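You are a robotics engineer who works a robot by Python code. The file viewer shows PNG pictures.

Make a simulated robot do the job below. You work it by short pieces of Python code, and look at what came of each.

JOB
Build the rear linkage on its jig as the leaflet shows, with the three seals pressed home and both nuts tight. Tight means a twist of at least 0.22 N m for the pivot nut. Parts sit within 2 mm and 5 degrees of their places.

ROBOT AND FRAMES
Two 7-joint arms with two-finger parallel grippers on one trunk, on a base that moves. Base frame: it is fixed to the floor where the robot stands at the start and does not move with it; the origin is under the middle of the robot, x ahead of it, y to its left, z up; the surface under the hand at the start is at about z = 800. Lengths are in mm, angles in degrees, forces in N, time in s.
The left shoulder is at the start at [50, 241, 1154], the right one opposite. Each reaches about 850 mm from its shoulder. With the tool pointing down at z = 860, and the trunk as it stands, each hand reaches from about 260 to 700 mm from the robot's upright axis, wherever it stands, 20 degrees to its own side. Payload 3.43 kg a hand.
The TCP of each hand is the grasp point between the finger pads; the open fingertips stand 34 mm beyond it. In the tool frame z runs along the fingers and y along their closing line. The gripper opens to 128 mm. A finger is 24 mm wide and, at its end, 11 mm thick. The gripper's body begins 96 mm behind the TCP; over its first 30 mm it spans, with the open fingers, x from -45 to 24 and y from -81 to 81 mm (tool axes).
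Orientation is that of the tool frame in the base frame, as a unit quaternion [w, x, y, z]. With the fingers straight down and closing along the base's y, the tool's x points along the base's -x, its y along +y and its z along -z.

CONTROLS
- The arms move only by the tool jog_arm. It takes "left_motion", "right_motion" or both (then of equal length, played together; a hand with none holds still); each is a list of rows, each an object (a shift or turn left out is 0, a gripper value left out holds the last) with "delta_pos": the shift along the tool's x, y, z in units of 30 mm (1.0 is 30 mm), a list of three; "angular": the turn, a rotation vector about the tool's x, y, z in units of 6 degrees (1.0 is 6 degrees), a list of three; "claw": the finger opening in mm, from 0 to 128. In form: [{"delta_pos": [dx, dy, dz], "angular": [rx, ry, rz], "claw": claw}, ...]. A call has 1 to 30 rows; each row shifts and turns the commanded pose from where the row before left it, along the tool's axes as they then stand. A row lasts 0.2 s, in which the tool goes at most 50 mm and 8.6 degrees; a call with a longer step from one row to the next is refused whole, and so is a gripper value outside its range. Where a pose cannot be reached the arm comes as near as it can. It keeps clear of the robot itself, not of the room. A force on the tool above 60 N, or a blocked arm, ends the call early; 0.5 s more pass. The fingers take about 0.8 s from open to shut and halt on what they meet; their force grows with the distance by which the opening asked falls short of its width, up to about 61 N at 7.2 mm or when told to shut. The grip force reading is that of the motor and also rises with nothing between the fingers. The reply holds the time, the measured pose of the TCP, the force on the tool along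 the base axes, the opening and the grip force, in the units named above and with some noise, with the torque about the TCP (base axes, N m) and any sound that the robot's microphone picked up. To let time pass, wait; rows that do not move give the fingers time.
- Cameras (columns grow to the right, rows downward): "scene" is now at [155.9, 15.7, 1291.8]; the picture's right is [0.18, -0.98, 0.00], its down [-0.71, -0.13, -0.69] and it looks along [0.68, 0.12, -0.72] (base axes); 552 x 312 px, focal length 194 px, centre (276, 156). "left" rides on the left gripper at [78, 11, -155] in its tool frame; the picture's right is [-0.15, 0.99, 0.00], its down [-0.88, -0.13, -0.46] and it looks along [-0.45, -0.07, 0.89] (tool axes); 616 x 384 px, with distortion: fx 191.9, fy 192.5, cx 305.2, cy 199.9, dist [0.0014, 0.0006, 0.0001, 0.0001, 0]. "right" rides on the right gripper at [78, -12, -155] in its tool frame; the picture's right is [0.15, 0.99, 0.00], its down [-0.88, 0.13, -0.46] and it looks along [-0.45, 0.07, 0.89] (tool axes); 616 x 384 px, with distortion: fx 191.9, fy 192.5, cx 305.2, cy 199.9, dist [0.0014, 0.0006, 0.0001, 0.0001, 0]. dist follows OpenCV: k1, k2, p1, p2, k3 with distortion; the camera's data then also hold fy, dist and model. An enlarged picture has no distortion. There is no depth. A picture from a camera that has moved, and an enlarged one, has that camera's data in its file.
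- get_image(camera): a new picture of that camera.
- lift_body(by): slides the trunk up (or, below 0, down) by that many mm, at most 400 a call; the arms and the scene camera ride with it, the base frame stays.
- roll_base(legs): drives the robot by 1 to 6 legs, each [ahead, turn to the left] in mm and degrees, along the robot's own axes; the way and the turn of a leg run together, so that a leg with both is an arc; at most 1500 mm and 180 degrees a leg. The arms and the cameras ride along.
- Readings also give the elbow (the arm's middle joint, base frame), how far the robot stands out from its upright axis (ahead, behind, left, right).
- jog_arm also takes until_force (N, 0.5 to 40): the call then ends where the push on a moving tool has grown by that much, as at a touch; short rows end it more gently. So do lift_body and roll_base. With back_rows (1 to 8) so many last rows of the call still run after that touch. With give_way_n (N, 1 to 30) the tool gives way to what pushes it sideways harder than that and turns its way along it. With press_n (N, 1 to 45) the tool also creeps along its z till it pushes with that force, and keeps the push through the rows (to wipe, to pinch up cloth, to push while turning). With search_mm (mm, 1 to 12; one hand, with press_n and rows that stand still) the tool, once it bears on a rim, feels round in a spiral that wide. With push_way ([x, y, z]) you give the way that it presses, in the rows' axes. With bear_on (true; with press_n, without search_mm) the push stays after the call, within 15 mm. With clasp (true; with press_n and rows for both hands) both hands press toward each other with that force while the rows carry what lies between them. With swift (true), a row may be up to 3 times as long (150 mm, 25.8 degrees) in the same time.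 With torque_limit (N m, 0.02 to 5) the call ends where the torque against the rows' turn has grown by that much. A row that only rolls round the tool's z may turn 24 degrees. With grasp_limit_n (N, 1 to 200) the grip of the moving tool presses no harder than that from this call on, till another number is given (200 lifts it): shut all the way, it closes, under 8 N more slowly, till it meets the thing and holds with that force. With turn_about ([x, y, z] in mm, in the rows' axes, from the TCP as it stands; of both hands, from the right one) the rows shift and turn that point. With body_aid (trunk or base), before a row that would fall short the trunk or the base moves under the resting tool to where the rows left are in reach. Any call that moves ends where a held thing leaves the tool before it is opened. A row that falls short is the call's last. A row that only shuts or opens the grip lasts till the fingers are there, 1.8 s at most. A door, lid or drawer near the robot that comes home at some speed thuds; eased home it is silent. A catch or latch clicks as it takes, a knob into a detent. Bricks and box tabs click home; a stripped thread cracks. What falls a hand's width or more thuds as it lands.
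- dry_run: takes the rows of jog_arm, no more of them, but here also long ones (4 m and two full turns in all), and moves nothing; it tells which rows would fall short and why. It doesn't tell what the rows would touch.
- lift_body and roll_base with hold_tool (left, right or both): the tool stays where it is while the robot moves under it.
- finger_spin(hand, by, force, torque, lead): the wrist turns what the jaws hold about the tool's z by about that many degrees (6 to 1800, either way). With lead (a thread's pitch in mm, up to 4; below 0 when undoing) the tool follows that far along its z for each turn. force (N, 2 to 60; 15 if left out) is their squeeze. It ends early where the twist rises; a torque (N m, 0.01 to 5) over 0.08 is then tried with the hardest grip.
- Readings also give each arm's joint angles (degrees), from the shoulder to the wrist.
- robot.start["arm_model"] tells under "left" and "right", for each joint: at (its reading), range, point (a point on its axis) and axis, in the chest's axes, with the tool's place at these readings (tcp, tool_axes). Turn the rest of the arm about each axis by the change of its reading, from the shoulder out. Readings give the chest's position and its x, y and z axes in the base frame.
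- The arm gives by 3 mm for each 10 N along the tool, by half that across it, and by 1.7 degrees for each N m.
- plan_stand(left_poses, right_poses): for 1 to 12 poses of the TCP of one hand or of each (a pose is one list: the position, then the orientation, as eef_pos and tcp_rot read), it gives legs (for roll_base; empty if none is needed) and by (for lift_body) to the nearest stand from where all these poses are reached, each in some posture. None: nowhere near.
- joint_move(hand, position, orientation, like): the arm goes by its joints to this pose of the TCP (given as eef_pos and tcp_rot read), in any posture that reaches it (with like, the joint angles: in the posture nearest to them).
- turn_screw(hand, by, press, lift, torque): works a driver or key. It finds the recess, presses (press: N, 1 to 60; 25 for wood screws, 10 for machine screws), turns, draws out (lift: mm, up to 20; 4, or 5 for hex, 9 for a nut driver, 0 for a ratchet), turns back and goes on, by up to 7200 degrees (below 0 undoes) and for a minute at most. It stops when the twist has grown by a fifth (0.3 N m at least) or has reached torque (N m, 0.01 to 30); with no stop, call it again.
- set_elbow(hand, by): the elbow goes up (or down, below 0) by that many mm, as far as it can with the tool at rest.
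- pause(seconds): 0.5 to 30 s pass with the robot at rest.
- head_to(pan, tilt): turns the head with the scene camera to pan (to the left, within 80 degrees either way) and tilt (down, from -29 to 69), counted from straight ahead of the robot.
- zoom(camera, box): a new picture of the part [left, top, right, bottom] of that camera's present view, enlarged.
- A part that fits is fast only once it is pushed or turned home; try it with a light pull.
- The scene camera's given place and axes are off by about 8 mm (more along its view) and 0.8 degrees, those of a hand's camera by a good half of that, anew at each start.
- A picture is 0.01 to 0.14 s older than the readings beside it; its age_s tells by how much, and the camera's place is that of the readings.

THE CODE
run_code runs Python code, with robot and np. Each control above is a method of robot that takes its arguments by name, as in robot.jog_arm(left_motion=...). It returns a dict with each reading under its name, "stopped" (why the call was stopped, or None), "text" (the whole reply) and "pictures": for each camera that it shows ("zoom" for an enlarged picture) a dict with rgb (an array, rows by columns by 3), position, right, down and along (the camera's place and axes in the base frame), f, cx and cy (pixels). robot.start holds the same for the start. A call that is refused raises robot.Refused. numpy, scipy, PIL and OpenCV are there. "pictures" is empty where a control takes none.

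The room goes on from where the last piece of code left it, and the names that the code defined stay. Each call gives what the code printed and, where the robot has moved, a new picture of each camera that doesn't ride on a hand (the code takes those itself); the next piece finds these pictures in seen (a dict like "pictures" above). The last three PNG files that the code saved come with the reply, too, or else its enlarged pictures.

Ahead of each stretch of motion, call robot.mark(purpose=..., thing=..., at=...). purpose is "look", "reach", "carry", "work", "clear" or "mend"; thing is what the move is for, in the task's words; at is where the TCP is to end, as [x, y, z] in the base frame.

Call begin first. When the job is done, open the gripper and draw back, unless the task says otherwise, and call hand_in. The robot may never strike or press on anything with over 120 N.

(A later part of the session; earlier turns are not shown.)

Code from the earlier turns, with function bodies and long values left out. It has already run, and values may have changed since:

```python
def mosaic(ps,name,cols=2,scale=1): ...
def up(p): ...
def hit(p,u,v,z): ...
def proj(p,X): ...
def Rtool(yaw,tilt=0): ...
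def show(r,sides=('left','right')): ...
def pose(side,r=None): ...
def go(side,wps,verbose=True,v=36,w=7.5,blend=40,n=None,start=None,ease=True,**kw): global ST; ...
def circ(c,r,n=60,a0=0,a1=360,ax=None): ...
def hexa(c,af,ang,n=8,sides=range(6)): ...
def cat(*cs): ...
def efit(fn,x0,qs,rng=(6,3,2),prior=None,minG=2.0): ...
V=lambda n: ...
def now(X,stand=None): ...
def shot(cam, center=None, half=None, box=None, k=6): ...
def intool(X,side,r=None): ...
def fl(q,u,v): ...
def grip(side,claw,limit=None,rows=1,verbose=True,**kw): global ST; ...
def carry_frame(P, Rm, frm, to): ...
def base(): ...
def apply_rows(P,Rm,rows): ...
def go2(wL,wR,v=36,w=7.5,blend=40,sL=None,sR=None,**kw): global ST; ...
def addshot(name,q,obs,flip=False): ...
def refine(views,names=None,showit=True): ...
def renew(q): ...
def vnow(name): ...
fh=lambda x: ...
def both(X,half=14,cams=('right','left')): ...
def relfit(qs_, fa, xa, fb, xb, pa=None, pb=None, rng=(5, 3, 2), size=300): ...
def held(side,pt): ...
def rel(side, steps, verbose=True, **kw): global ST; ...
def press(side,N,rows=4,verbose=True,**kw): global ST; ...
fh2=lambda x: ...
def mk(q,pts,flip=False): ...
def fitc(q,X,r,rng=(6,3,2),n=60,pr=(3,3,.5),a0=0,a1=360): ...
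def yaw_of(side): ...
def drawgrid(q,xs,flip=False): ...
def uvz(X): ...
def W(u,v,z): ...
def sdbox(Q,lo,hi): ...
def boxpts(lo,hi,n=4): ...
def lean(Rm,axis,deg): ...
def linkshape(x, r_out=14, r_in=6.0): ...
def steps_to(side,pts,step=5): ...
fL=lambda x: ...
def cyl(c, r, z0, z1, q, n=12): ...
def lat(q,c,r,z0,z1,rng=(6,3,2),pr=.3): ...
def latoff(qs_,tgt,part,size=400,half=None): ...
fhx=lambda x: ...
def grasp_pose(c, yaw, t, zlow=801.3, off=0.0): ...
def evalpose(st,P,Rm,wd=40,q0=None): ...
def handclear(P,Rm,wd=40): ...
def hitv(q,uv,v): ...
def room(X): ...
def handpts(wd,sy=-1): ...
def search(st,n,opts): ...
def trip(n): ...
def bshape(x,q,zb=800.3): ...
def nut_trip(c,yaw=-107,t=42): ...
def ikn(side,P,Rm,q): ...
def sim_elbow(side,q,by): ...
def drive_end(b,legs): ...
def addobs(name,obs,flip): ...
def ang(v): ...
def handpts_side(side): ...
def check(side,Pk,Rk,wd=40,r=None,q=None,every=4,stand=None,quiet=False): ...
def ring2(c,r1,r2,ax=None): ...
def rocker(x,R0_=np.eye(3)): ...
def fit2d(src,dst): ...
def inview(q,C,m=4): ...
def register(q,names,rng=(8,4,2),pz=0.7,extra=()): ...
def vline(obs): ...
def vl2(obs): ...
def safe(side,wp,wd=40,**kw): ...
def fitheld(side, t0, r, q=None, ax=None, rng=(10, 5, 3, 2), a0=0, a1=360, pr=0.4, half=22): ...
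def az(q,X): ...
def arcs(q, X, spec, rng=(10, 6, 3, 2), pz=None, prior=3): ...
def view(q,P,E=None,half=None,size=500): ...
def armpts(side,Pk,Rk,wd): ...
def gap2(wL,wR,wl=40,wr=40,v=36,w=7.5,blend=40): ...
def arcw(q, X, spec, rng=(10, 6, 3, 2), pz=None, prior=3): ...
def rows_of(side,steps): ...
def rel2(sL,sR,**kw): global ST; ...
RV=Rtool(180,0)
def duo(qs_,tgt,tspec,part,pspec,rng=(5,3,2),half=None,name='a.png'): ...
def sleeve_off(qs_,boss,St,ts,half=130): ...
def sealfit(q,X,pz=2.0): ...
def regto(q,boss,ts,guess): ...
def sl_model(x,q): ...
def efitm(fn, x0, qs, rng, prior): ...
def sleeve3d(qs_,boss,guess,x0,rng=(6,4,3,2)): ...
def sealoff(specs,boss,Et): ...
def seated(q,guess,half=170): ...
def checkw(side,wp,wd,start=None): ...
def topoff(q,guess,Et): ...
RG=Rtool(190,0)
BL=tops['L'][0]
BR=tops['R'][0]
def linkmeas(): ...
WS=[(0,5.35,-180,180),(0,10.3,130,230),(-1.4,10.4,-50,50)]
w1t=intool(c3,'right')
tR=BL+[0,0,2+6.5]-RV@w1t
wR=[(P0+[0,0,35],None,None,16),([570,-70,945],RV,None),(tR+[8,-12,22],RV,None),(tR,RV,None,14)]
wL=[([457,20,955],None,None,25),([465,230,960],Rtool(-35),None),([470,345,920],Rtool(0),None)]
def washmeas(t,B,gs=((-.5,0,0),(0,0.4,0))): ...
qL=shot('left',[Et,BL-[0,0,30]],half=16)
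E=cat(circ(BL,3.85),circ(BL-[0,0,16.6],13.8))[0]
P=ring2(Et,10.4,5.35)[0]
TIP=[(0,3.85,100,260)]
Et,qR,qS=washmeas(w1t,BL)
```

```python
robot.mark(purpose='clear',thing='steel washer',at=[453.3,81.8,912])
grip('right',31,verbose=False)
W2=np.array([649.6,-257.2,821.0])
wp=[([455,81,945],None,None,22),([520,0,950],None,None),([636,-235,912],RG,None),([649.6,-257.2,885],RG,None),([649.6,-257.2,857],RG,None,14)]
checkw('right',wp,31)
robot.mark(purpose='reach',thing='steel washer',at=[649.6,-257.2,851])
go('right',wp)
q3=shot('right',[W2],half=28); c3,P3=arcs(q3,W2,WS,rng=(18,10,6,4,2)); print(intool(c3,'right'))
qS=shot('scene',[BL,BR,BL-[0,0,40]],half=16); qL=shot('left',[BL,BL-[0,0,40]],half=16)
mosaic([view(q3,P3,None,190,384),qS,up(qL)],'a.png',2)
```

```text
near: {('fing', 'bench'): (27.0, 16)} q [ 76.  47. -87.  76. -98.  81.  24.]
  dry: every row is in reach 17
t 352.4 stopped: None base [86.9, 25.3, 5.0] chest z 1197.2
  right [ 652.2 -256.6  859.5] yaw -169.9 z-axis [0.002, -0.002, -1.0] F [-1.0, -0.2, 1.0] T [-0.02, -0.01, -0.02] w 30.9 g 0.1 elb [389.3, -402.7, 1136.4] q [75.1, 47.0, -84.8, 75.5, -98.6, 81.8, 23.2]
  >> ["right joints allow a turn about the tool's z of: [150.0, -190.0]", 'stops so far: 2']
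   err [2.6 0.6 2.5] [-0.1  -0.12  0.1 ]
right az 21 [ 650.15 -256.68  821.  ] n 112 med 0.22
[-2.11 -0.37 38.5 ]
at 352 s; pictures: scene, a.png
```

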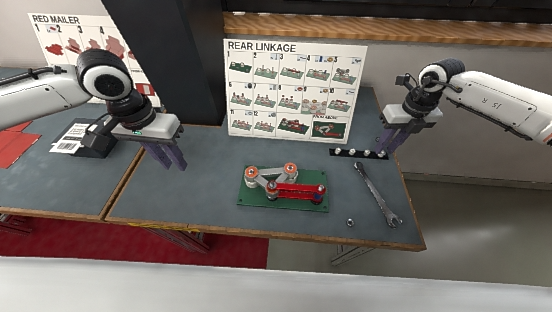

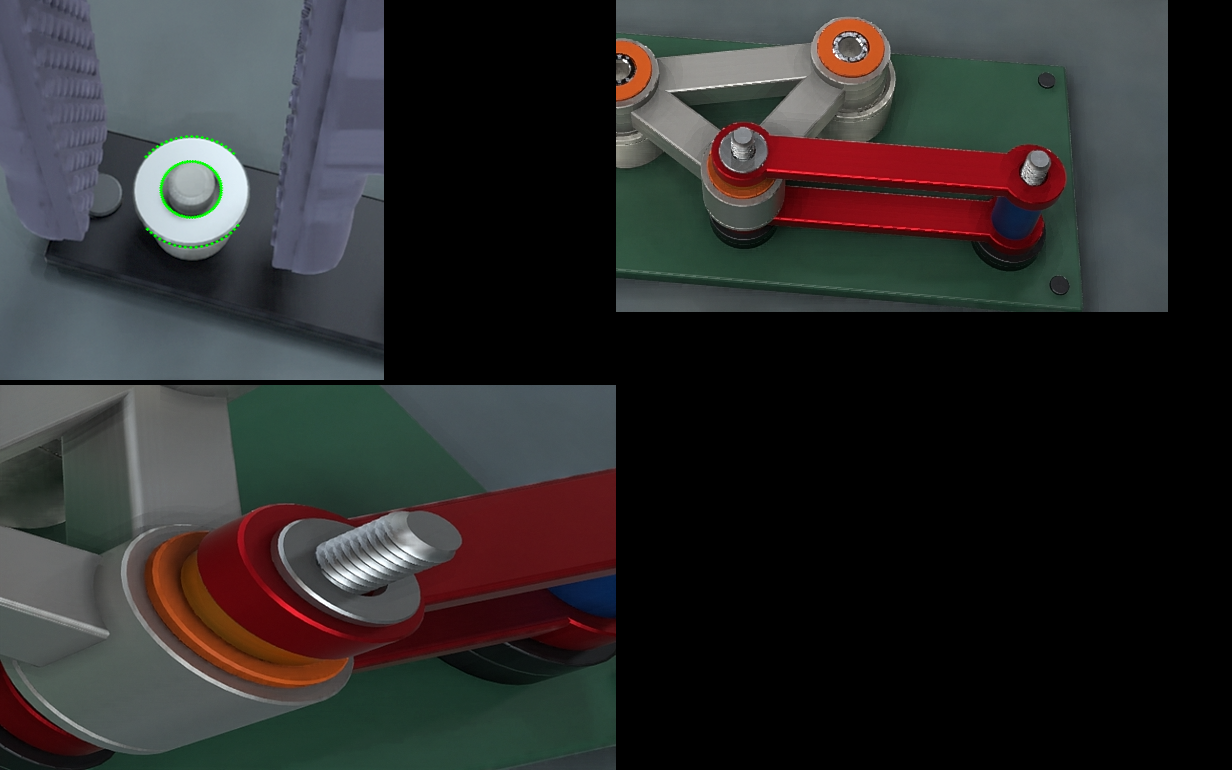

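```python
rel('right',[(-1.0,0,-3.5),(0,0,-3.6)],until_force=5)
q3=shot('right',[W2],half=28); c3,P3=arcs(q3,c3,WS,rng=(10,6,4,2)); print(intool(c3,'right'))
qW=shot('scene',[W2],half=14); P,Rm=pose('right'); tips=np.array([P+Rm@np.array([x,y,34]) for x in (-11.6,11.6) for y in (-15.5,15.5)])
mosaic([view(q3,P3,None,190,500),view(qW,circ(W2,10.5)[0],tips,70,500)],'a.png',2)
```

```text
t 353.3 stopped: None base [86.9, 25.3, 5.0] chest z 1197.2
  right [ 650.7 -257.4  852.5] yaw -169.9 z-axis [0.004, -0.002, -1.0] F [0.4, 0.2, -0.7] T [0.01, 0.0, -0.01] w 30.9 g 0.1 elb [391.5, -402.2, 1137.8] q [74.4, 47.0, -85.0, 75.3, -98.9, 80.9, 23.2]
  >> ["right joints allow a turn about the tool's z of: [150.0, -190.0]", 'stops so far: 2']
   moved [-1.5 -0.8 -7. ]
right az 20 [ 649.57 -257.25  821.  ] n 109 med 0.25
[-1.21 -0.42 31.49]
at 353 s; pictures: scene, a.png
```

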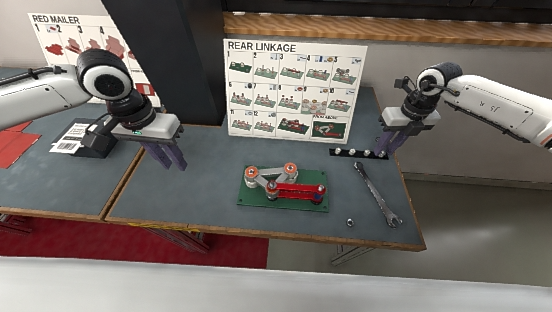

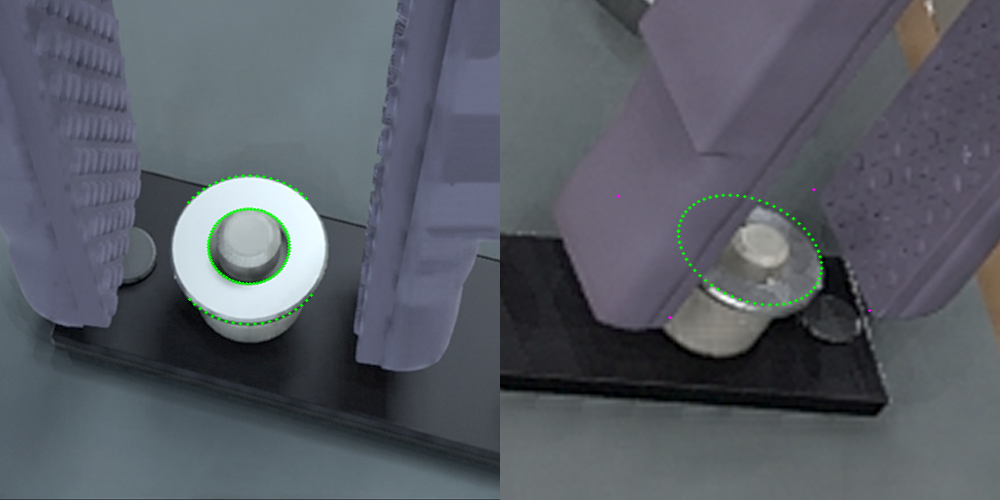

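```python
ST=robot.jog_arm(right_motion=rows_of('right',[(-0.4,0.2,-1.2)])+[dict(claw=0)],grasp_limit_n=16); show(ST,('right',))
q3=shot('right',[W2],half=28); X=held('right',[-0.8,0,30.3])
c3,P3=arcs(q3,X,WS,rng=(8,5,3,2)); w2t=intool(c3,'right'); print(w2t); im0=view(q3,P3,None,150,500)
if 19<ST['right_width']<21.5:
    tR=BR+[0,0,2+6.5]-RV@w2t; print(tR); P0=pose('right')[0]
    wp=[(P0+[0,0,35],None,None,16),([560,-150,940],RV,None),(tR+[8,-9,22],RV,None),(tR,RV,None,14)]
    checkw('right',wp,21)
    robot.mark(purpose='carry',thing='steel washer',at=tR.round(1).tolist())
    go('right',wp)
    Et,qR,qS=washmeas(w2t,BR)
    E=cat(circ(BR,3.85),circ(BR-[0,0,15],13.8))[0]; P=ring2(Et,10.4,5.35)[0]
    mosaic([im0,view(qR,P,E,150),view(qS,P,E,90)],'b.png',3)
    o=sealoff([(qR,[0,0,0],TIP,WS),(qS,[0,0,0],TIP,WS)],BR,Et)
```

```text
t 354.8 stopped: None base [86.9, 25.3, 5.0] chest z 1197.2
  right [ 651.7 -257.6  850.6] yaw -169.9 z-axis [0.004, -0.002, -1.0] F [0.4, 0.8, 0.7] T [-0.02, 0.01, 0.03] w 20.0 g 16.9 elb [391.5, -402.2, 1137.8] q [74.2, 46.9, -85.0, 75.2, -98.9, 80.8, 23.1]
  >> ["right joints allow a turn about the tool's z of: [150.0, -190.0]", 'stops so far: 2']
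right az 21 [ 650.45 -257.9   820.3 ] n 110 med 0.29
[-1.4   0.01 30.3 ]
[460.58 -44.33 931.64]
  near: {('fing', 'bench'): (27.9, 0)} q [ 80.  34. -84. 118. -98.  94.  89.]
  dry: every row is in reach 14
t 358.0 stopped: None base [86.9, 25.3, 5.0] chest z 1191.9
  right [459.5 -44.9 931.5] yaw -179.9 z-axis [-0.002, -0.0, -1.0] F [0.0, 0.2, -0.1] T [0.03, 0.02, -0.01] w 20.0 g 15.8 elb [432.8, -342.6, 1154.1] q [81.3, 34.1, -85.2, 118.7, -96.2, 93.4, 88.8]
  >> ["right joints allow a turn about the tool's z of: [80.0, -260.0]", 'stops so far: 2']
   err [-1.08 -0.57 -0.14] [0.   0.11 0.11]
right az 10 [460.45 -44.36 892.85] n 29 med 0.07
right az 10 [458.04 -44.89 901.21] n 111 med 0.31
   [-2.42 -0.53  8.36]
scene az 160 [459.06 -44.28 892.85] n 32 med 0.23
scene az 159 [458.29 -44.98 901.21] n 109 med 0.25
   [-0.77 -0.71  8.36]
offset (array([-1.69, -0.38, 10.06]), [0.0201147976866968, 0.02011479768669686])
at 358 s; pictures: scene, b.png, a.png
```

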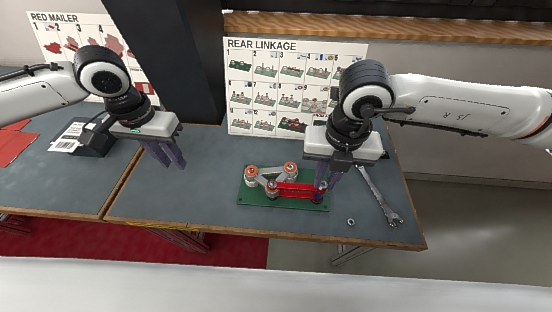

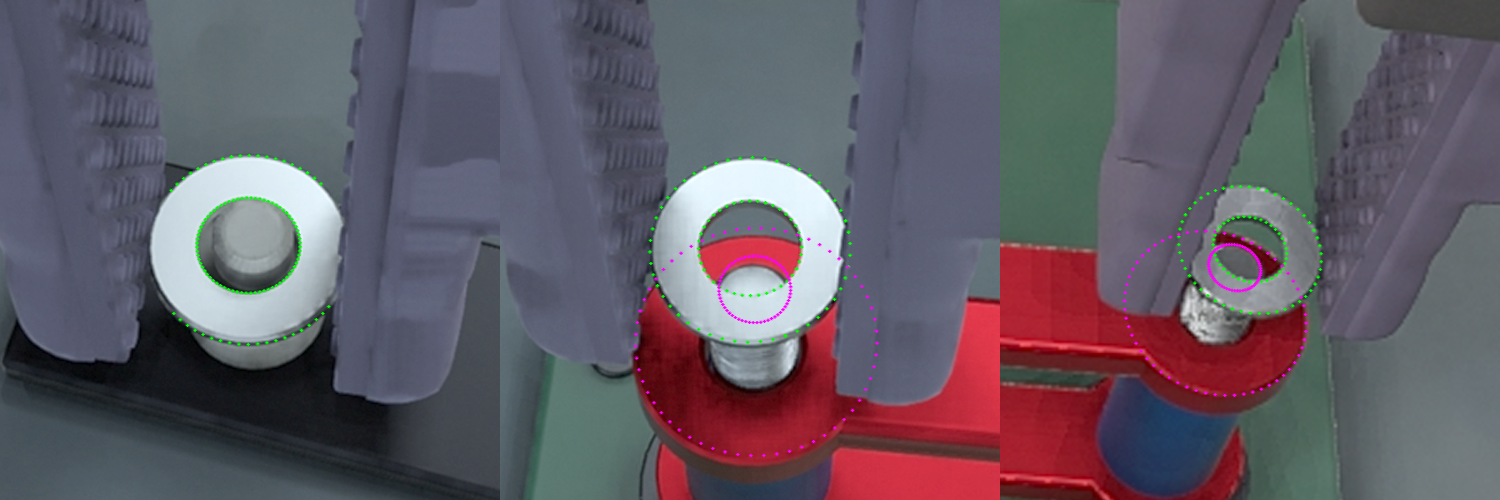

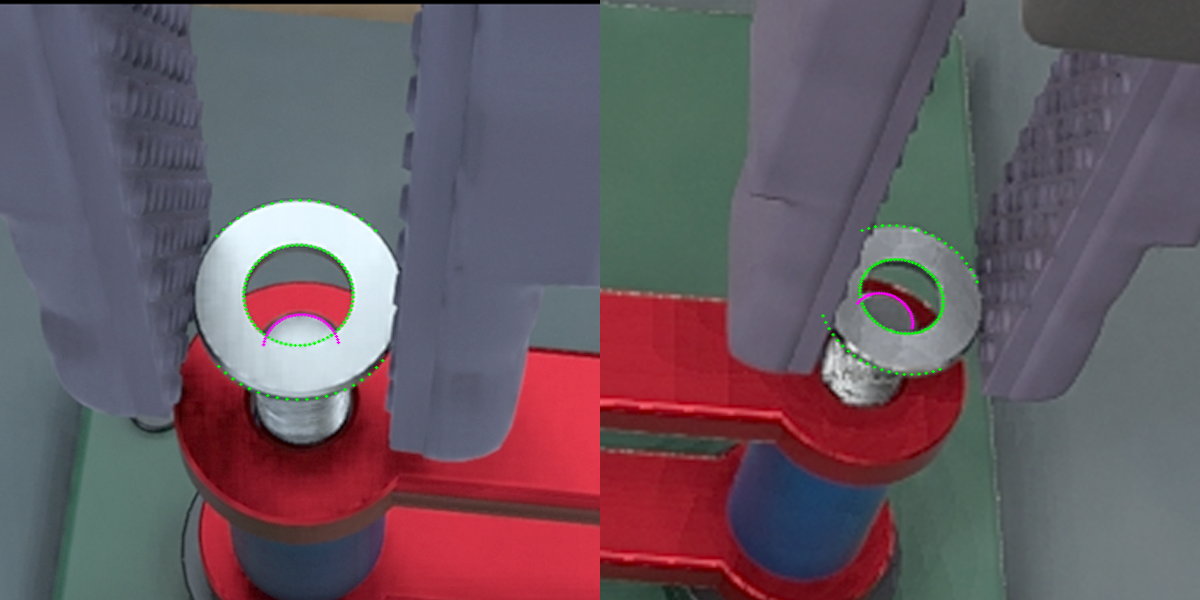

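```python
rel('right',[(1.3,0.3,-3),(0,0,-2.8)],until_force=4)
Et,qR,qS=washmeas(w2t,BR)
o=sealoff([(qR,[0.5,0,0],TIP,WS),(qS,[0,0,0],TIP,WS)],BR,Et)
if np.linalg.norm(o[:2])<1.2 and 2<o[2]<7:
    dz=o[2]+14.4-3.7-0.8
    rel('right',[(-o[0]*.8,-o[1]*.8,-1),(0,0,-1.5),(0,0,-2),(0,0,-2)]+[(0,0,-(dz-6.5)/2)]*2,until_force=4)
    Et,qR,qS=washmeas(w2t,BR); print(Et)
    mosaic([view(qR,[Et],None,150,600),view(qS,[Et],None,80,600)],'b.png')
```

```text
t 358.8 stopped: None base [86.9, 25.3, 5.0] chest z 1191.9
  right [461.5 -44.2 924.9] yaw -179.9 z-axis [-0.002, -0.0, -1.0] F [-0.6, 0.2, -0.3] T [0.0, 0.01, 0.0] w 20.0 g 16.6 elb [431.3, -343.5, 1146.1] q [80.7, 34.1, -85.7, 118.3, -97.1, 92.8, 88.4]
  >> ["right joints allow a turn about the tool's z of: [80.0, -260.0]", 'stops so far: 2']
   moved [ 2.   0.7 -6.6]
right az 10 [461.08 -43.57 892.85] n 32 med 0.04
right az 10 [460.05 -44.22 894.61] n 109 med 0.23
   [-1.03 -0.65  1.76]
scene az 160 [462.19 -46.16 892.85] n 32 med 0.46
scene az 160 [459.68 -45.07 894.61] n 109 med 0.25
   [-2.51  1.08  1.76]
offset (array([-1.62, -0.03,  0.03]), [0.7589926132815998, 0.7589926132815998])
at 359 s; pictures: scene, a.png
```

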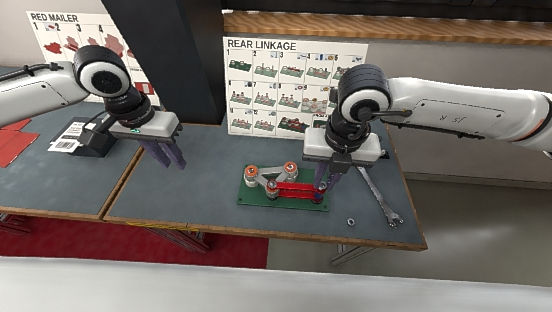

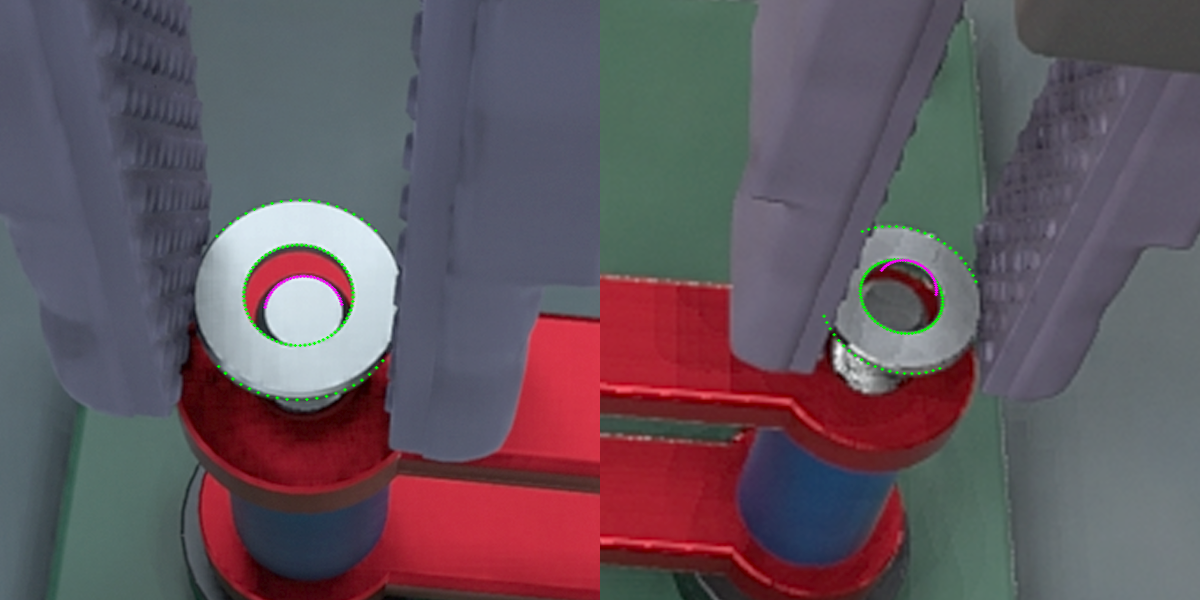

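```python
rel('right',[(0,0.4,-1),(0,0,-1.5),(0,0,-2),(0,0,-2),(0,0,-4),(0,0,-3.3)],until_force=4)
Et,qR,qS=washmeas(w2t,BR); print(Et)
N2=np.array([408,-138,808.6]); qN=shot('scene',[N2],half=14); qN2=shot('right',[N2],half=14)
mosaic([view(qR,[Et],None,150,500),view(qS,[Et],None,80,500),view(qN,[N2],None,50,500),view(qN2,[N2],None,60,500)],'b.png')
```

```text
t 360.4 stopped: None base [86.9, 25.3, 5.0] chest z 1191.9
  right [461.1 -43.1 912.9] yaw -179.9 z-axis [-0.002, -0.0, -1.0] F [1.0, -0.3, 0.9] T [0.0, 0.03, 0.02] w 20.0 g 16.0 elb [432.5, -343.9, 1146.3] q [79.4, 33.9, -86.7, 117.9, -99.0, 91.7, 88.2]
  >> ["right joints allow a turn about the tool's z of: [80.0, -260.0]", 'stops so far: 2']
   moved [ -0.4   1.1 -12. ]
[459.64 -43.11 882.61]
at 360 s; pictures: scene, b.png
```

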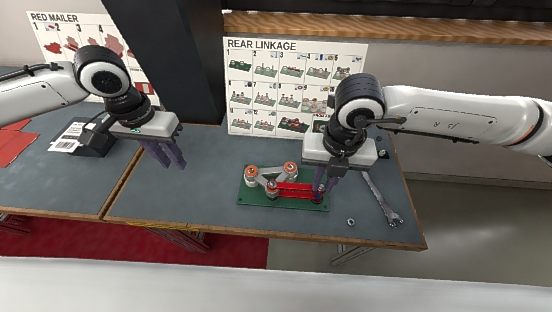

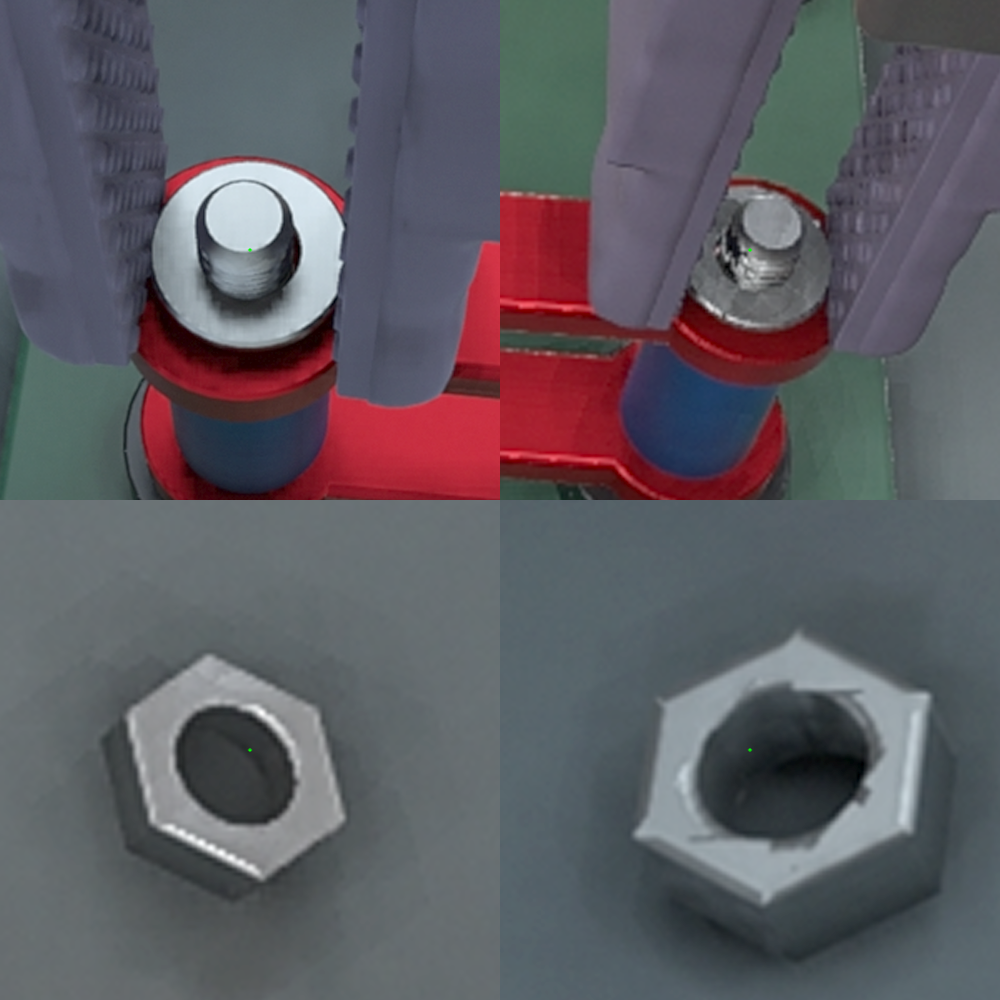

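```python
robot.mark(purpose='clear',thing='steel washer',at=[461.1,-43.1,912.9])
grip('right',31,verbose=False)
qN=shot('scene',[N2],half=14); qN2=shot('right',[N2],half=14)
def nutfit(q,X,ang=None,rng=(8,5,3,2),sides=range(6),af=16.6):
    best=None
    for a0 in ([ang] if ang is not None else range(0,60,12)):
        fn=lambda x:cat(hexa([x[0],x[1],X[2]],x[3],x[2],sides=sides),circ([x[0],x[1],X[2]],x[4],40))
        x=efit(fn,[X[0],X[1],a0,af,5.1],[q],rng=rng,prior=[3,3,20,.3,.3]); m=float(efit.info.split()[-1])+ (88-int(efit.info.split()[1]))*.02
        if best is None or m<best[0]: best=(m,x,fn(x)[0],efit.info)
    print(q['cam'],best[1],best[3]); return best[1],best[2]
ims=[]
for q,hf,g in ((qN,50,[406.5,-136,808.6]),(qN2,60,[410,-135,808.6])):
    uv=proj(q,[N2])[0]; px=(238-250,768-750) if q is qN else (-(785-750),-(762-750))
    g=hit(q,uv[0]+px[0]*2*hf/500,uv[1]+px[1]*2*hf/500,808.6)
    x,P=nutfit(q,g); ims.append(view(q,P,None,hf,500))
qR=shot('right',[BR,BR-[0,0,15]],half=22); ims.append(view(qR,[BR-[0,0,10]],None,150,500))
mosaic(ims,'a.png',3)
```

```text
scene [ 406.36 -136.49    8.97   17.16    5.16] n 88 med 0.02
right [ 406.47 -137.17    8.46   16.04    5.32] n 88 med 0.27
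at 362 s; pictures: scene, a.png
```

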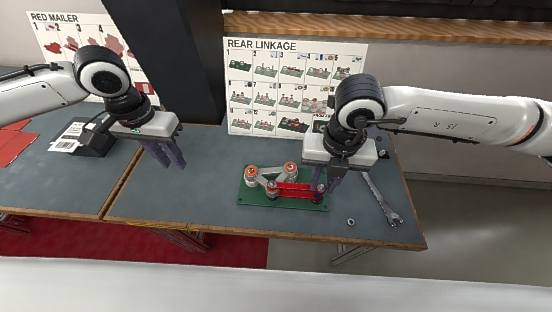

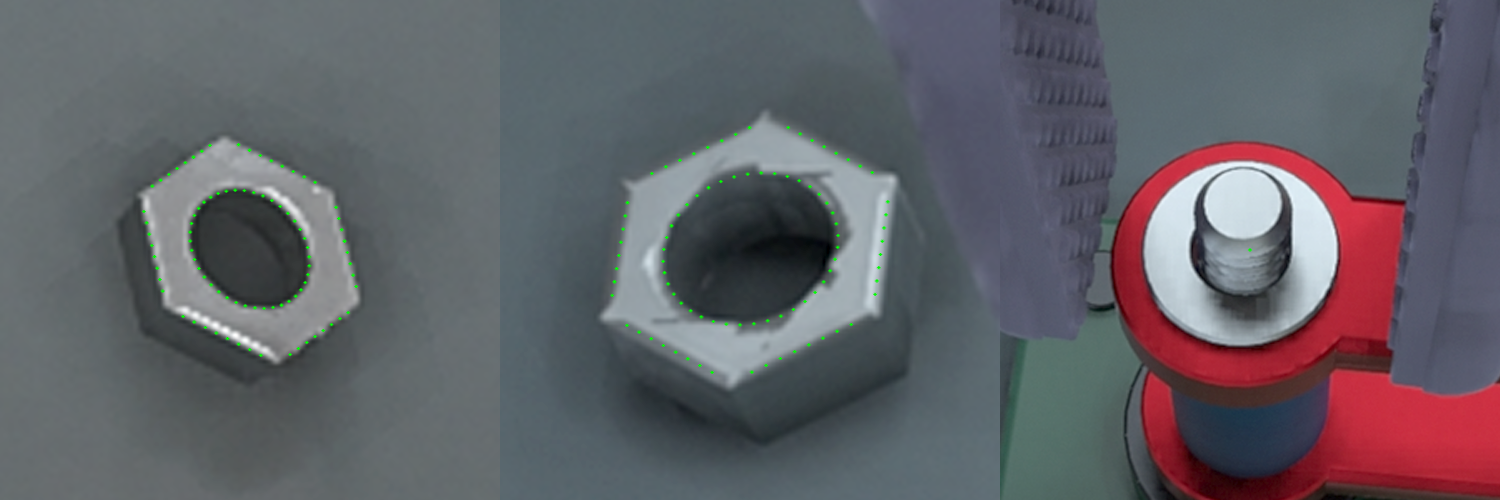

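```python
N2=np.array([406.4,-136.7,808.6]); RN=Rtool(248.7,0)
wp=[([460,-45,945],None,None,22),([420,-115,930],Rtool(225),None),([406.4,-136.7,880],RN,None),([406.4,-136.7,843],RN,None,14)]
rows,Pk,Rk=checkw('right',wp,31); print(np.round(Pk))
robot.mark(purpose='reach',thing='nut',at=[406.4,-136.7,836])
go('right',wp)
q3=shot('right',[N2],half=28); x,P=nutfit(q3,N2,8.7,rng=(16,10,5,3,2)); print(intool([x[0],x[1],808.6],'right'))
mosaic([view(q3,P,None,170,600)],'a.png',1)
```

```text
near: {('fing', 'bench'): (13.0, 14)} q [  71.   54.  -96.  132. -112.   82.   17.]
  dry: every row is in reach 15
[[ 459.  -45.  923.]
 [ 458.  -49.  941.]
 [ 453.  -58.  942.]
 [ 446.  -69.  940.]
 [ 440.  -80.  937.]
 [ 433.  -92.  935.]
 [ 427. -102.  932.]
 [ 422. -112.  926.]
 [ 416. -121.  915.]
 [ 412. -128.  900.]
 [ 408. -134.  885.]
 [ 407. -136.  871.]
 [ 406. -137.  857.]
 [ 406. -137.  848.]
 [ 406. -137.  843.]]
t 365.0 stopped: None base [86.9, 25.3, 5.0] chest z 1193.7
  right [ 407.6 -136.1  843.1] yaw -111.1 z-axis [-0.001, -0.003, -1.0] F [0.3, 1.0, -0.1] T [0.01, 0.01, -0.01] w 30.9 g 0.0 elb [367.0, -428.8, 1129.0] q [71.7, 53.3, -96.3, 131.9, -112.3, 82.1, 16.7]
  >> ["right joints allow a turn about the tool's z of: [160.0, -190.0]", 'stops so far: 2']
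   err [1.2 0.6 0.1] [-0.16  0.03  0.2 ]
right [ 407.3  -137.06    8.88   16.95    5.25] n 88 med 0.23
[-0.91  0.04 34.5 ]
at 365 s; pictures: scene, a.png
```

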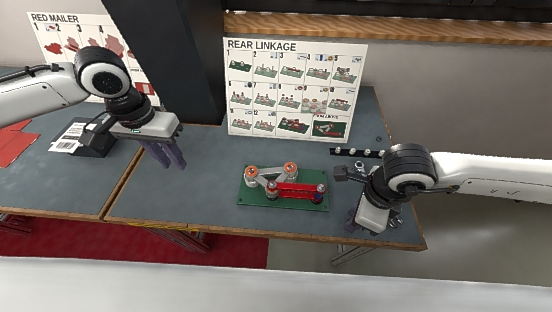

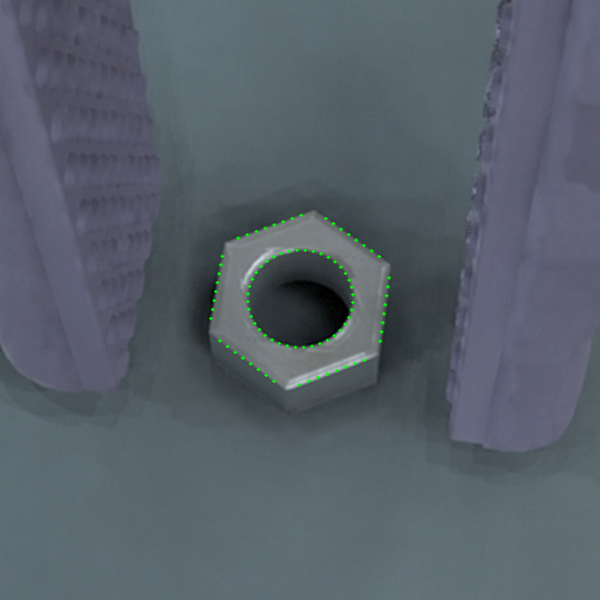

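```python
rel('right',[(-0.3,-0.7,-3.3),(0,0,-3.3)],until_force=4)
q3=shot('right',[N2],half=28); x,P=nutfit(q3,[407,-137,808.6],8.7,rng=(12,8,5,3,2)); print(intool([x[0],x[1],808.6],'right'))
qS=shot('scene',[N2],half=14); Pp,Rm=pose('right'); tips=np.array([Pp+Rm@np.array([a,b,34]) for a in (-11.6,11.6) for b in (-15.5,15.5)])
mosaic([view(q3,P,None,170,600),view(qS,hexa(N2,17,8.8)[0],tips,90,600)],'a.png',2)
```

```text
t 365.9 stopped: None base [86.9, 25.3, 5.0] chest z 1193.7
  right [ 407.6 -136.5  836.2] yaw -111.1 z-axis [0.001, -0.002, -1.0] F [0.2, 0.6, -0.1] T [-0.01, -0.01, 0.01] w 30.9 g 0.1 elb [366.6, -432.6, 1122.7] q [70.9, 53.4, -96.8, 131.3, -113.5, 81.4, 16.4]
  >> ["right joints allow a turn about the tool's z of: [160.0, -190.0]", 'stops so far: 2']
   moved [ 0.  -0.4 -6.9]
right [ 407.   -136.7     9.03   16.96    5.26] n 88 med 0.23
[-0.37 -0.54 27.6 ]
at 366 s; pictures: scene, a.png
```

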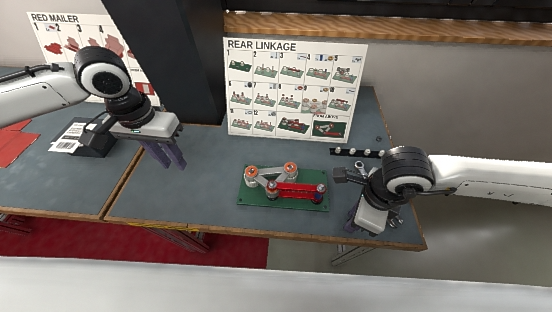

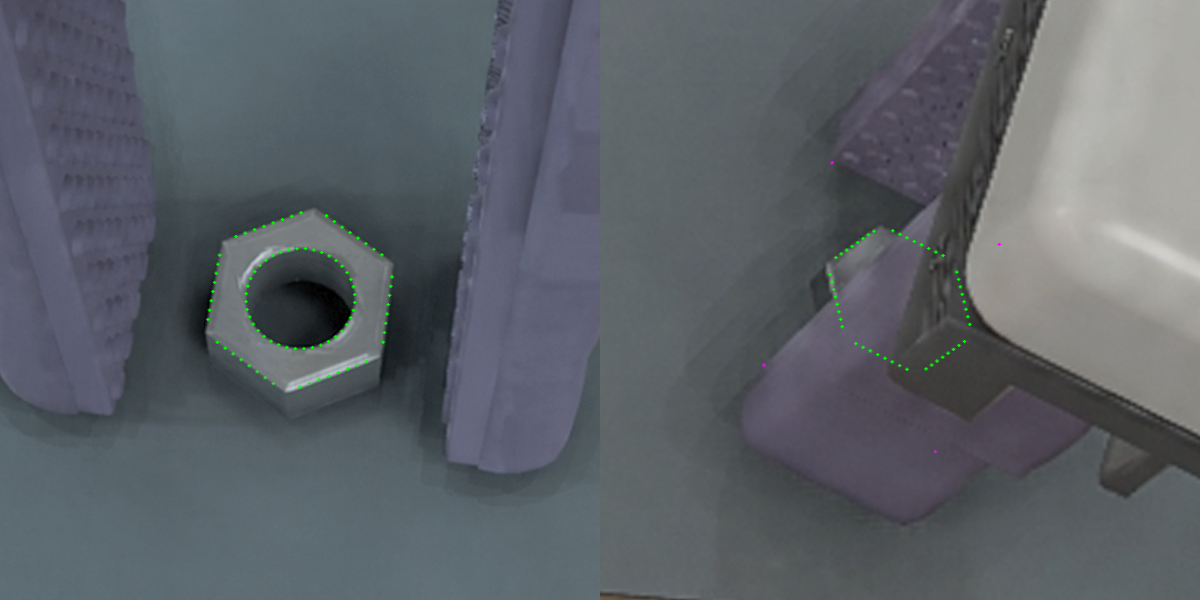

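```python
grip('right',0,25)
q3=shot('right',[N2],half=28); X=held('right',[-0.4,0,27.6]); x,P=nutfit(q3,X,8.9,rng=(6,4,2),sides=[0,1,3,4]); n2t=intool([x[0],x[1],X[2]],'right'); print(n2t); im0=view(q3,P,None,150,500)
RN2=Rtool(285,0); tR=np.array([459.3,-44.3,892.5+5+8.3])-RN2@n2t; P0=pose('right')[0]
wp=[(P0+[0,0,50],None,None,22),([430,-95,950],Rtool(270),None),(tR+[-3,-5,18],RN2,None),(tR,RN2,None,14)]
rows,Pk,Rk=checkw('right',wp,17); print(np.round(Pk))
if 16<ST['right_width']<17.6:
    robot.mark(purpose='carry',thing='nut',at=tR.round(1).tolist())
    go('right',wp)
    Et=held('right',n2t); qR=shot('right',[Et,BR-[0,0,16]],half=22); qS=shot('scene',[Et,BR-[0,0,16]]); qL=shot('left',[Et,BR-[0,0,16]])
    E=cat(circ(BR,3.85),circ(BR-[0,0,13],10.4))[0]; P=cat(hexa(Et,17,45),circ(Et,5.25),hexa(Et-[0,0,8.3],17,45))[0]
    mosaic([im0,view(qR,P,E,150),view(qS,P,E,90),view(qL,P,E,130)],'a.png',2)
```

```text
t 367.3 stopped: None base [86.9, 25.3, 5.0] chest z 1193.7
  right [ 407.5 -136.6  836.1] yaw -111.1 z-axis [0.001, -0.002, -1.0] F [-0.4, -0.9, -0.4] T [0.04, -0.02, 0.0] w 16.4 g 23.0 elb [365.3, -429.6, 1126.9] q [70.9, 53.4, -96.8, 131.3, -113.5, 81.3, 16.4]
  >> ["right joints allow a turn about the tool's z of: [160.0, -190.0]", 'stops so far: 2']
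right [ 407.35 -136.75    9.62   17.04    5.26] n 72 med 0.25
[-0.16 -0.13 27.6 ]
  near: {('fing', 'bench'): (16.8, 0)} q [ 84.  34. -89. 119. -95.  91. -16.]
  dry: every row is in reach 10
[[ 408. -137.  847.]
 [ 408. -136.  868.]
 [ 410. -132.  890.]
 [ 417. -119.  913.]
 [ 425. -105.  935.]
 [ 435.  -87.  948.]
 [ 447.  -66.  951.]
 [ 457.  -48.  947.]
 [ 459.  -45.  938.]
 [ 459.  -44.  933.]]
t 369.7 stopped: None base [86.9, 25.3, 5.0] chest z 1194.2
  right [460.8 -44.6 933.2] yaw -75.0 z-axis [-0.003, -0.0, -1.0] F [0.3, 0.3, -0.1] T [0.01, -0.03, 0.0] w 16.4 g 23.0 elb [433.1, -341.3, 1164.7] q [83.7, 34.2, -88.1, 118.3, -95.3, 91.0, -16.2]
  >> ["right joints allow a turn about the tool's z of: [190.0, -150.0]", 'stops so far: 2']
   err [ 1.42 -0.49 -0.2 ] [-0.02  0.16 -0.05]
at 370 s; pictures: scene, a.png
```

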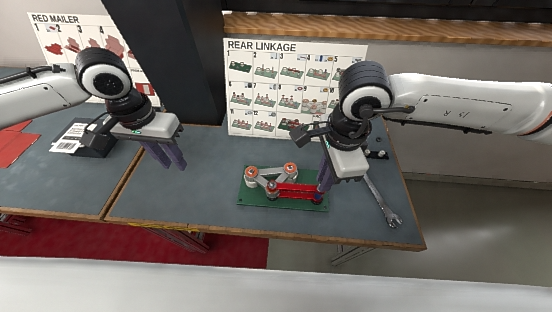

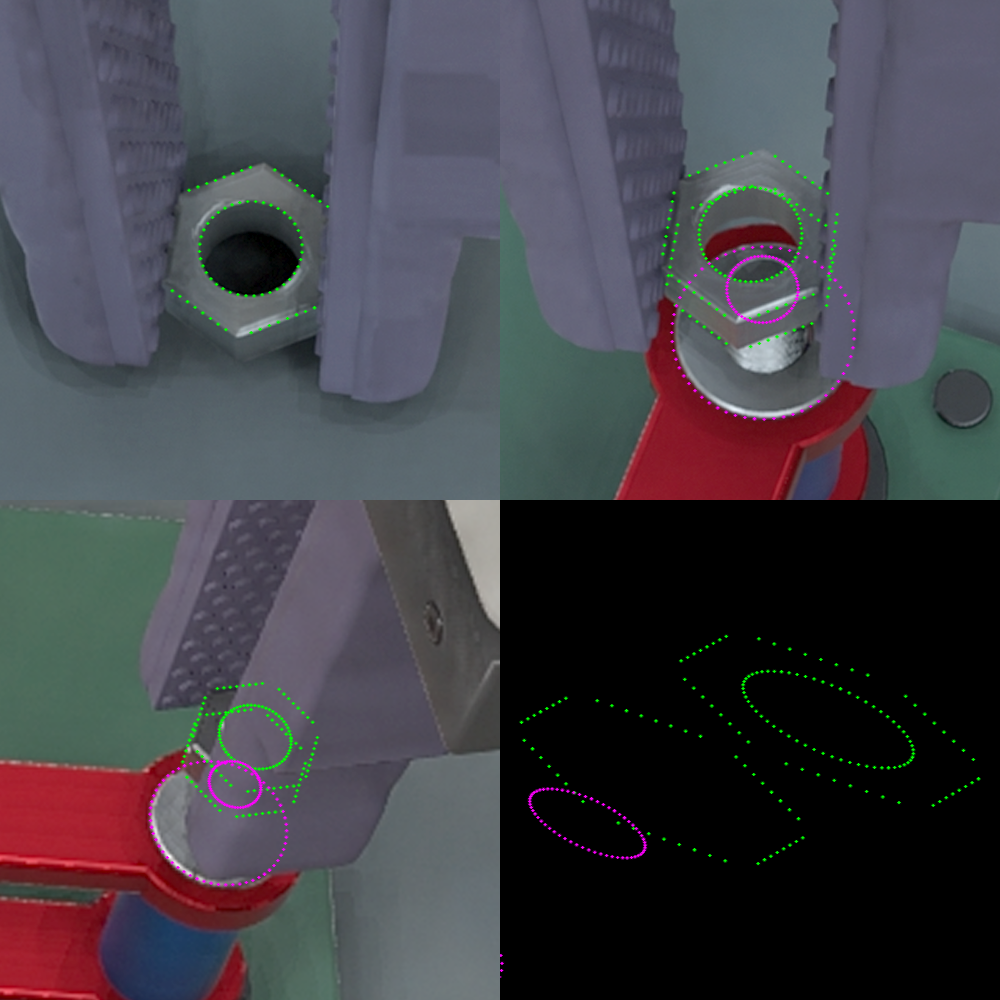

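```python
def nutoff(t,B,guess=(0,0,0),full=False,name='a.png'):
    Et=held('right',t); qR=shot('right',[Et,B-[0,0,16]],half=22); qS=shot('scene',[Et,B-[0,0,16]])
    yaw=np.degrees(np.arctan2(-pose('right')[1][1,0],-pose('right')[1][0,0]))
    x,P=nutfit(qR,Et,yaw%60,rng=(4,2),sides=[k for k in range(6) if abs(np.cos(np.radians(yaw%60+60*k+30-yaw)))>.5]); c=np.array([x[0],x[1],Et[2]])
    g=np.array([B[0],B[1],892.5])+guess
    b,Pb=arcs(qR,g,[(0,3.85,-180,180)] if full else [(0,3.85,115,245)],rng=(8,5,3,2)); w,Pw=arcs(qR,g-[0,0,12.8],[(0,10.4,-75,50)],rng=(8,5,3,2))
    print('nut-tip',c-b,'nut-washer',c-w,'in tool',intool(c,'right'))
    ws,Ps=arcs(qS,np.array([B[0],B[1],879.7]),[(0,10.4,-90,20)],rng=(6,3,2))
    Pp,Rm=pose('right'); wd=ST['right_width']/2+.5; tips=np.array([Pp+Rm@np.array([a,bb,34]) for a in (-11.6,11.6) for bb in (-wd,wd,-wd-11,wd+11)])
    mosaic([view(qR,P,np.vstack([Pb,Pw]),140,600),view(qS,Ps,tips,80,600)],name); return c-b
o=nutoff(n2t,BR,(-0.3,0,0))
```

```text
right [460.73 -44.75  45.47  16.98   5.3 ] n 72 med 0.26
right az 114 [458.83 -44.17 892.5 ] n 26 med 0.15
right az 114 [458.88 -44.65 879.7 ] n 25 med 0.01
nut-tip [ 1.9  -0.58 13.1 ] nut-washer [ 1.85 -0.09 25.9 ] in tool [-0.14 -0.03 27.6 ]
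scene az 160 [458.84 -44.32 879.7 ] n 22 med 0.03
at 370 s; pictures: a.png
```

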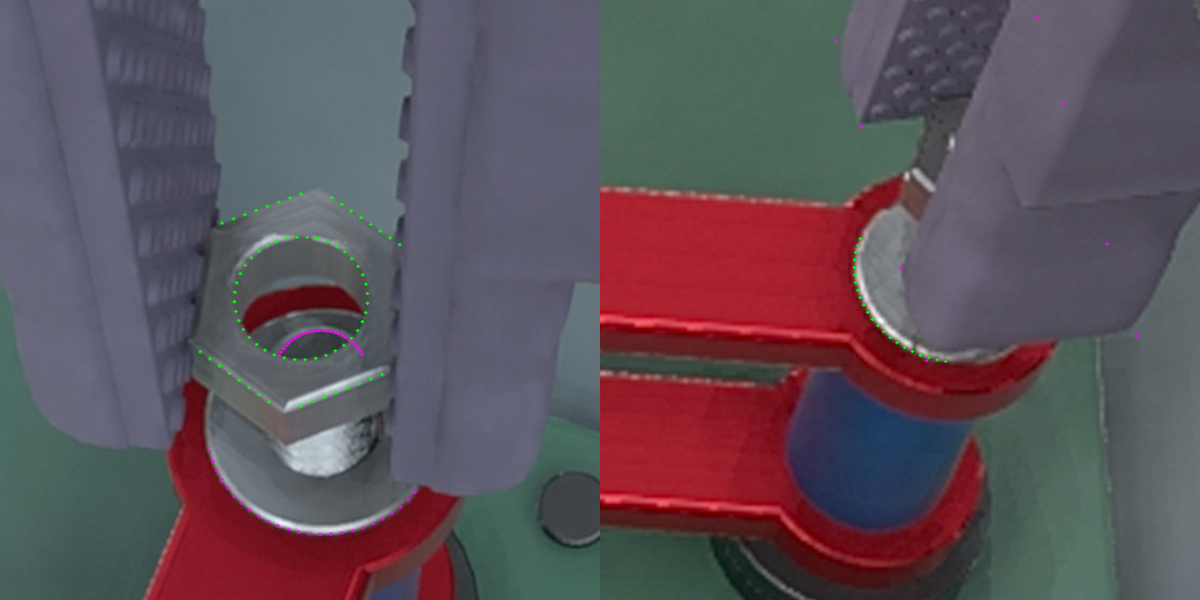

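```python
rel('right',[(-1.4,0.35,-1.8),(0,0,-1.8)],until_force=4)
o=nutoff(n2t,BR,(-0.3,0,0))
```

```text
t 370.4 stopped: None base [86.9, 25.3, 5.0] chest z 1194.2
  right [459.2 -44.6 930.4] yaw -75.1 z-axis [-0.003, -0.0, -1.0] F [0.1, 0.0, 0.2] T [-0.02, 0.0, 0.03] w 16.4 g 22.5 elb [433.4, -344.2, 1164.6] q [83.3, 34.2, -88.4, 118.6, -95.8, 90.7, -15.8]
  >> ["right joints allow a turn about the tool's z of: [190.0, -150.0]", 'stops so far: 2']
   moved [-1.6  0.  -2.8]
right [459.15 -44.68  45.17  16.99   5.29] n 71 med 0.16
right az 115 [459.25 -44.05 892.5 ] n 26 med 0.22
right az 115 [459.26 -44.66 879.7 ] n 24 med 0.16
nut-tip [-0.11 -0.63 10.3 ] nut-washer [-0.11 -0.02 23.1 ] in tool [-0.07  0.   27.6 ]
scene az 160 [458.54 -44.44 879.7 ] n 19 med 0.23
at 370 s; pictures: scene, a.png
```

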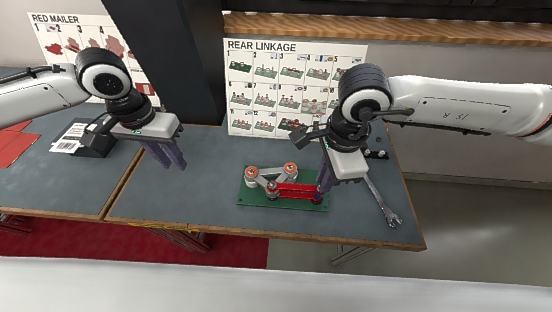

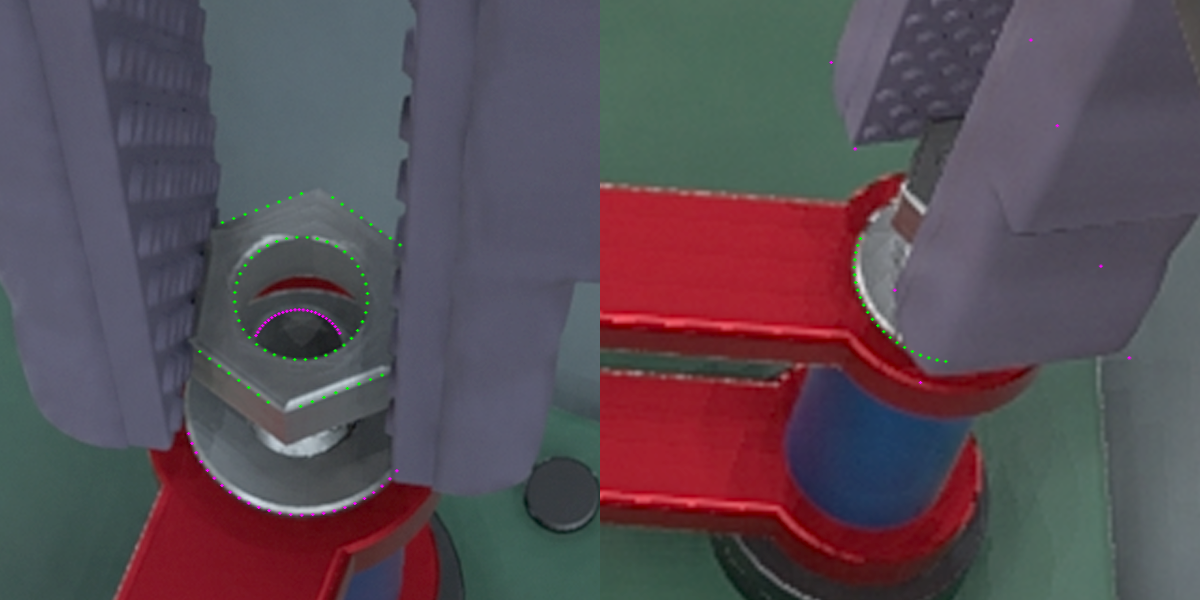

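```python
rel('right',[(0.05,0.4,-0.8)]+[(0,0,-1.1)]*7,until_force=4)
o=nutoff(n2t,BR,(-0.1,0,0))
```

```text
t 372.3 stopped: None base [86.9, 25.3, 5.0] chest z 1194.3
  right [459.6 -43.  920.4] yaw -75.0 z-axis [-0.003, -0.0, -1.0] F [-0.6, -1.0, 3.4] T [-0.05, 0.01, -0.03] w 16.4 g 22.5 elb [434.0, -341.5, 1161.3] q [82.4, 34.0, -89.1, 118.2, -97.0, 90.0, -16.0]
  >> ["right joints allow a turn about the tool's z of: [190.0, -150.0]", 'stops so far: 2']
   moved [  0.4   1.6 -10. ]
right [459.5  -43.15  45.3   17.02   5.26] n 71 med 0.20
right az 114 [459.9  -44.71 892.5 ] n 22 med 0.54
right az 114 [459.22 -43.47 879.7 ] n 24 med 0.24
nut-tip [-0.4   1.56  0.3 ] nut-washer [ 0.28  0.33 13.1 ] in tool [-0.13 -0.05 27.6 ]
scene az 160 [459.04 -44.23 879.7 ] n 14 med 0.01
at 372 s; pictures: scene, a.png
```

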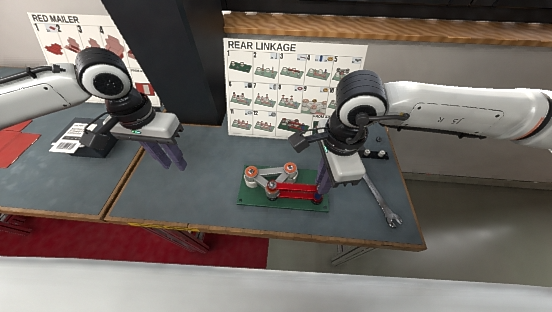

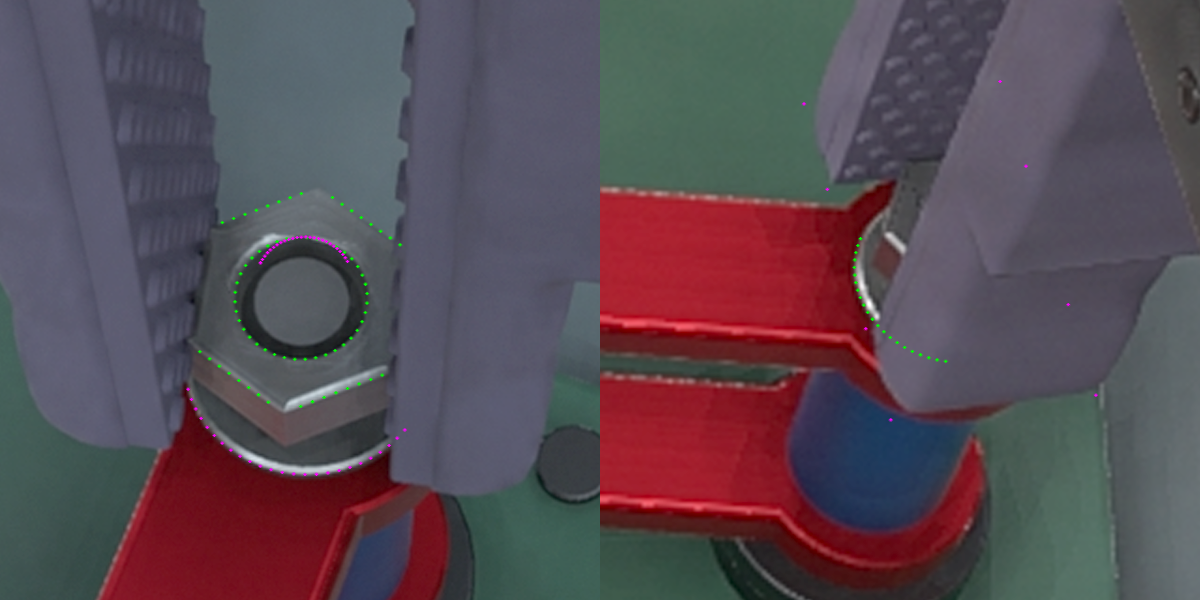

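```python
robot.mark(purpose='work',thing='nut',at=[459.4,-44,917])
ST=robot.finger_spin(hand='right',by=720,force=18,torque=0.4,lead=1.5); show(ST,('right',))
Et=held('right',n2t); qR=shot('right',[Et,BR-[0,0,16]],half=22); qS=shot('scene',[Et,BR-[0,0,16]])
mosaic([view(qR,[Et],None,140,600),view(qS,[Et],None,80,600)],'a.png')
```

```text
t 418.0 stopped: None base [86.9, 25.3, 5.0] chest z 1194.2
  right [458.7 -44.8 919.1] yaw -75.5 z-axis [-0.009, 0.007, -1.0] F [0.5, -0.1, 0.3] T [0.01, 0.01, -0.01] w 26.5 g 0.0 elb [428.0, -341.3, 1126.4] q [74.1, 33.9, -80.7, 118.2, -100.9, 96.0, -17.1]
  >> ['stops so far: 2', 'fingers rolled: 720.0', 'strokes: 6']
at 418 s; pictures: scene, a.png
```

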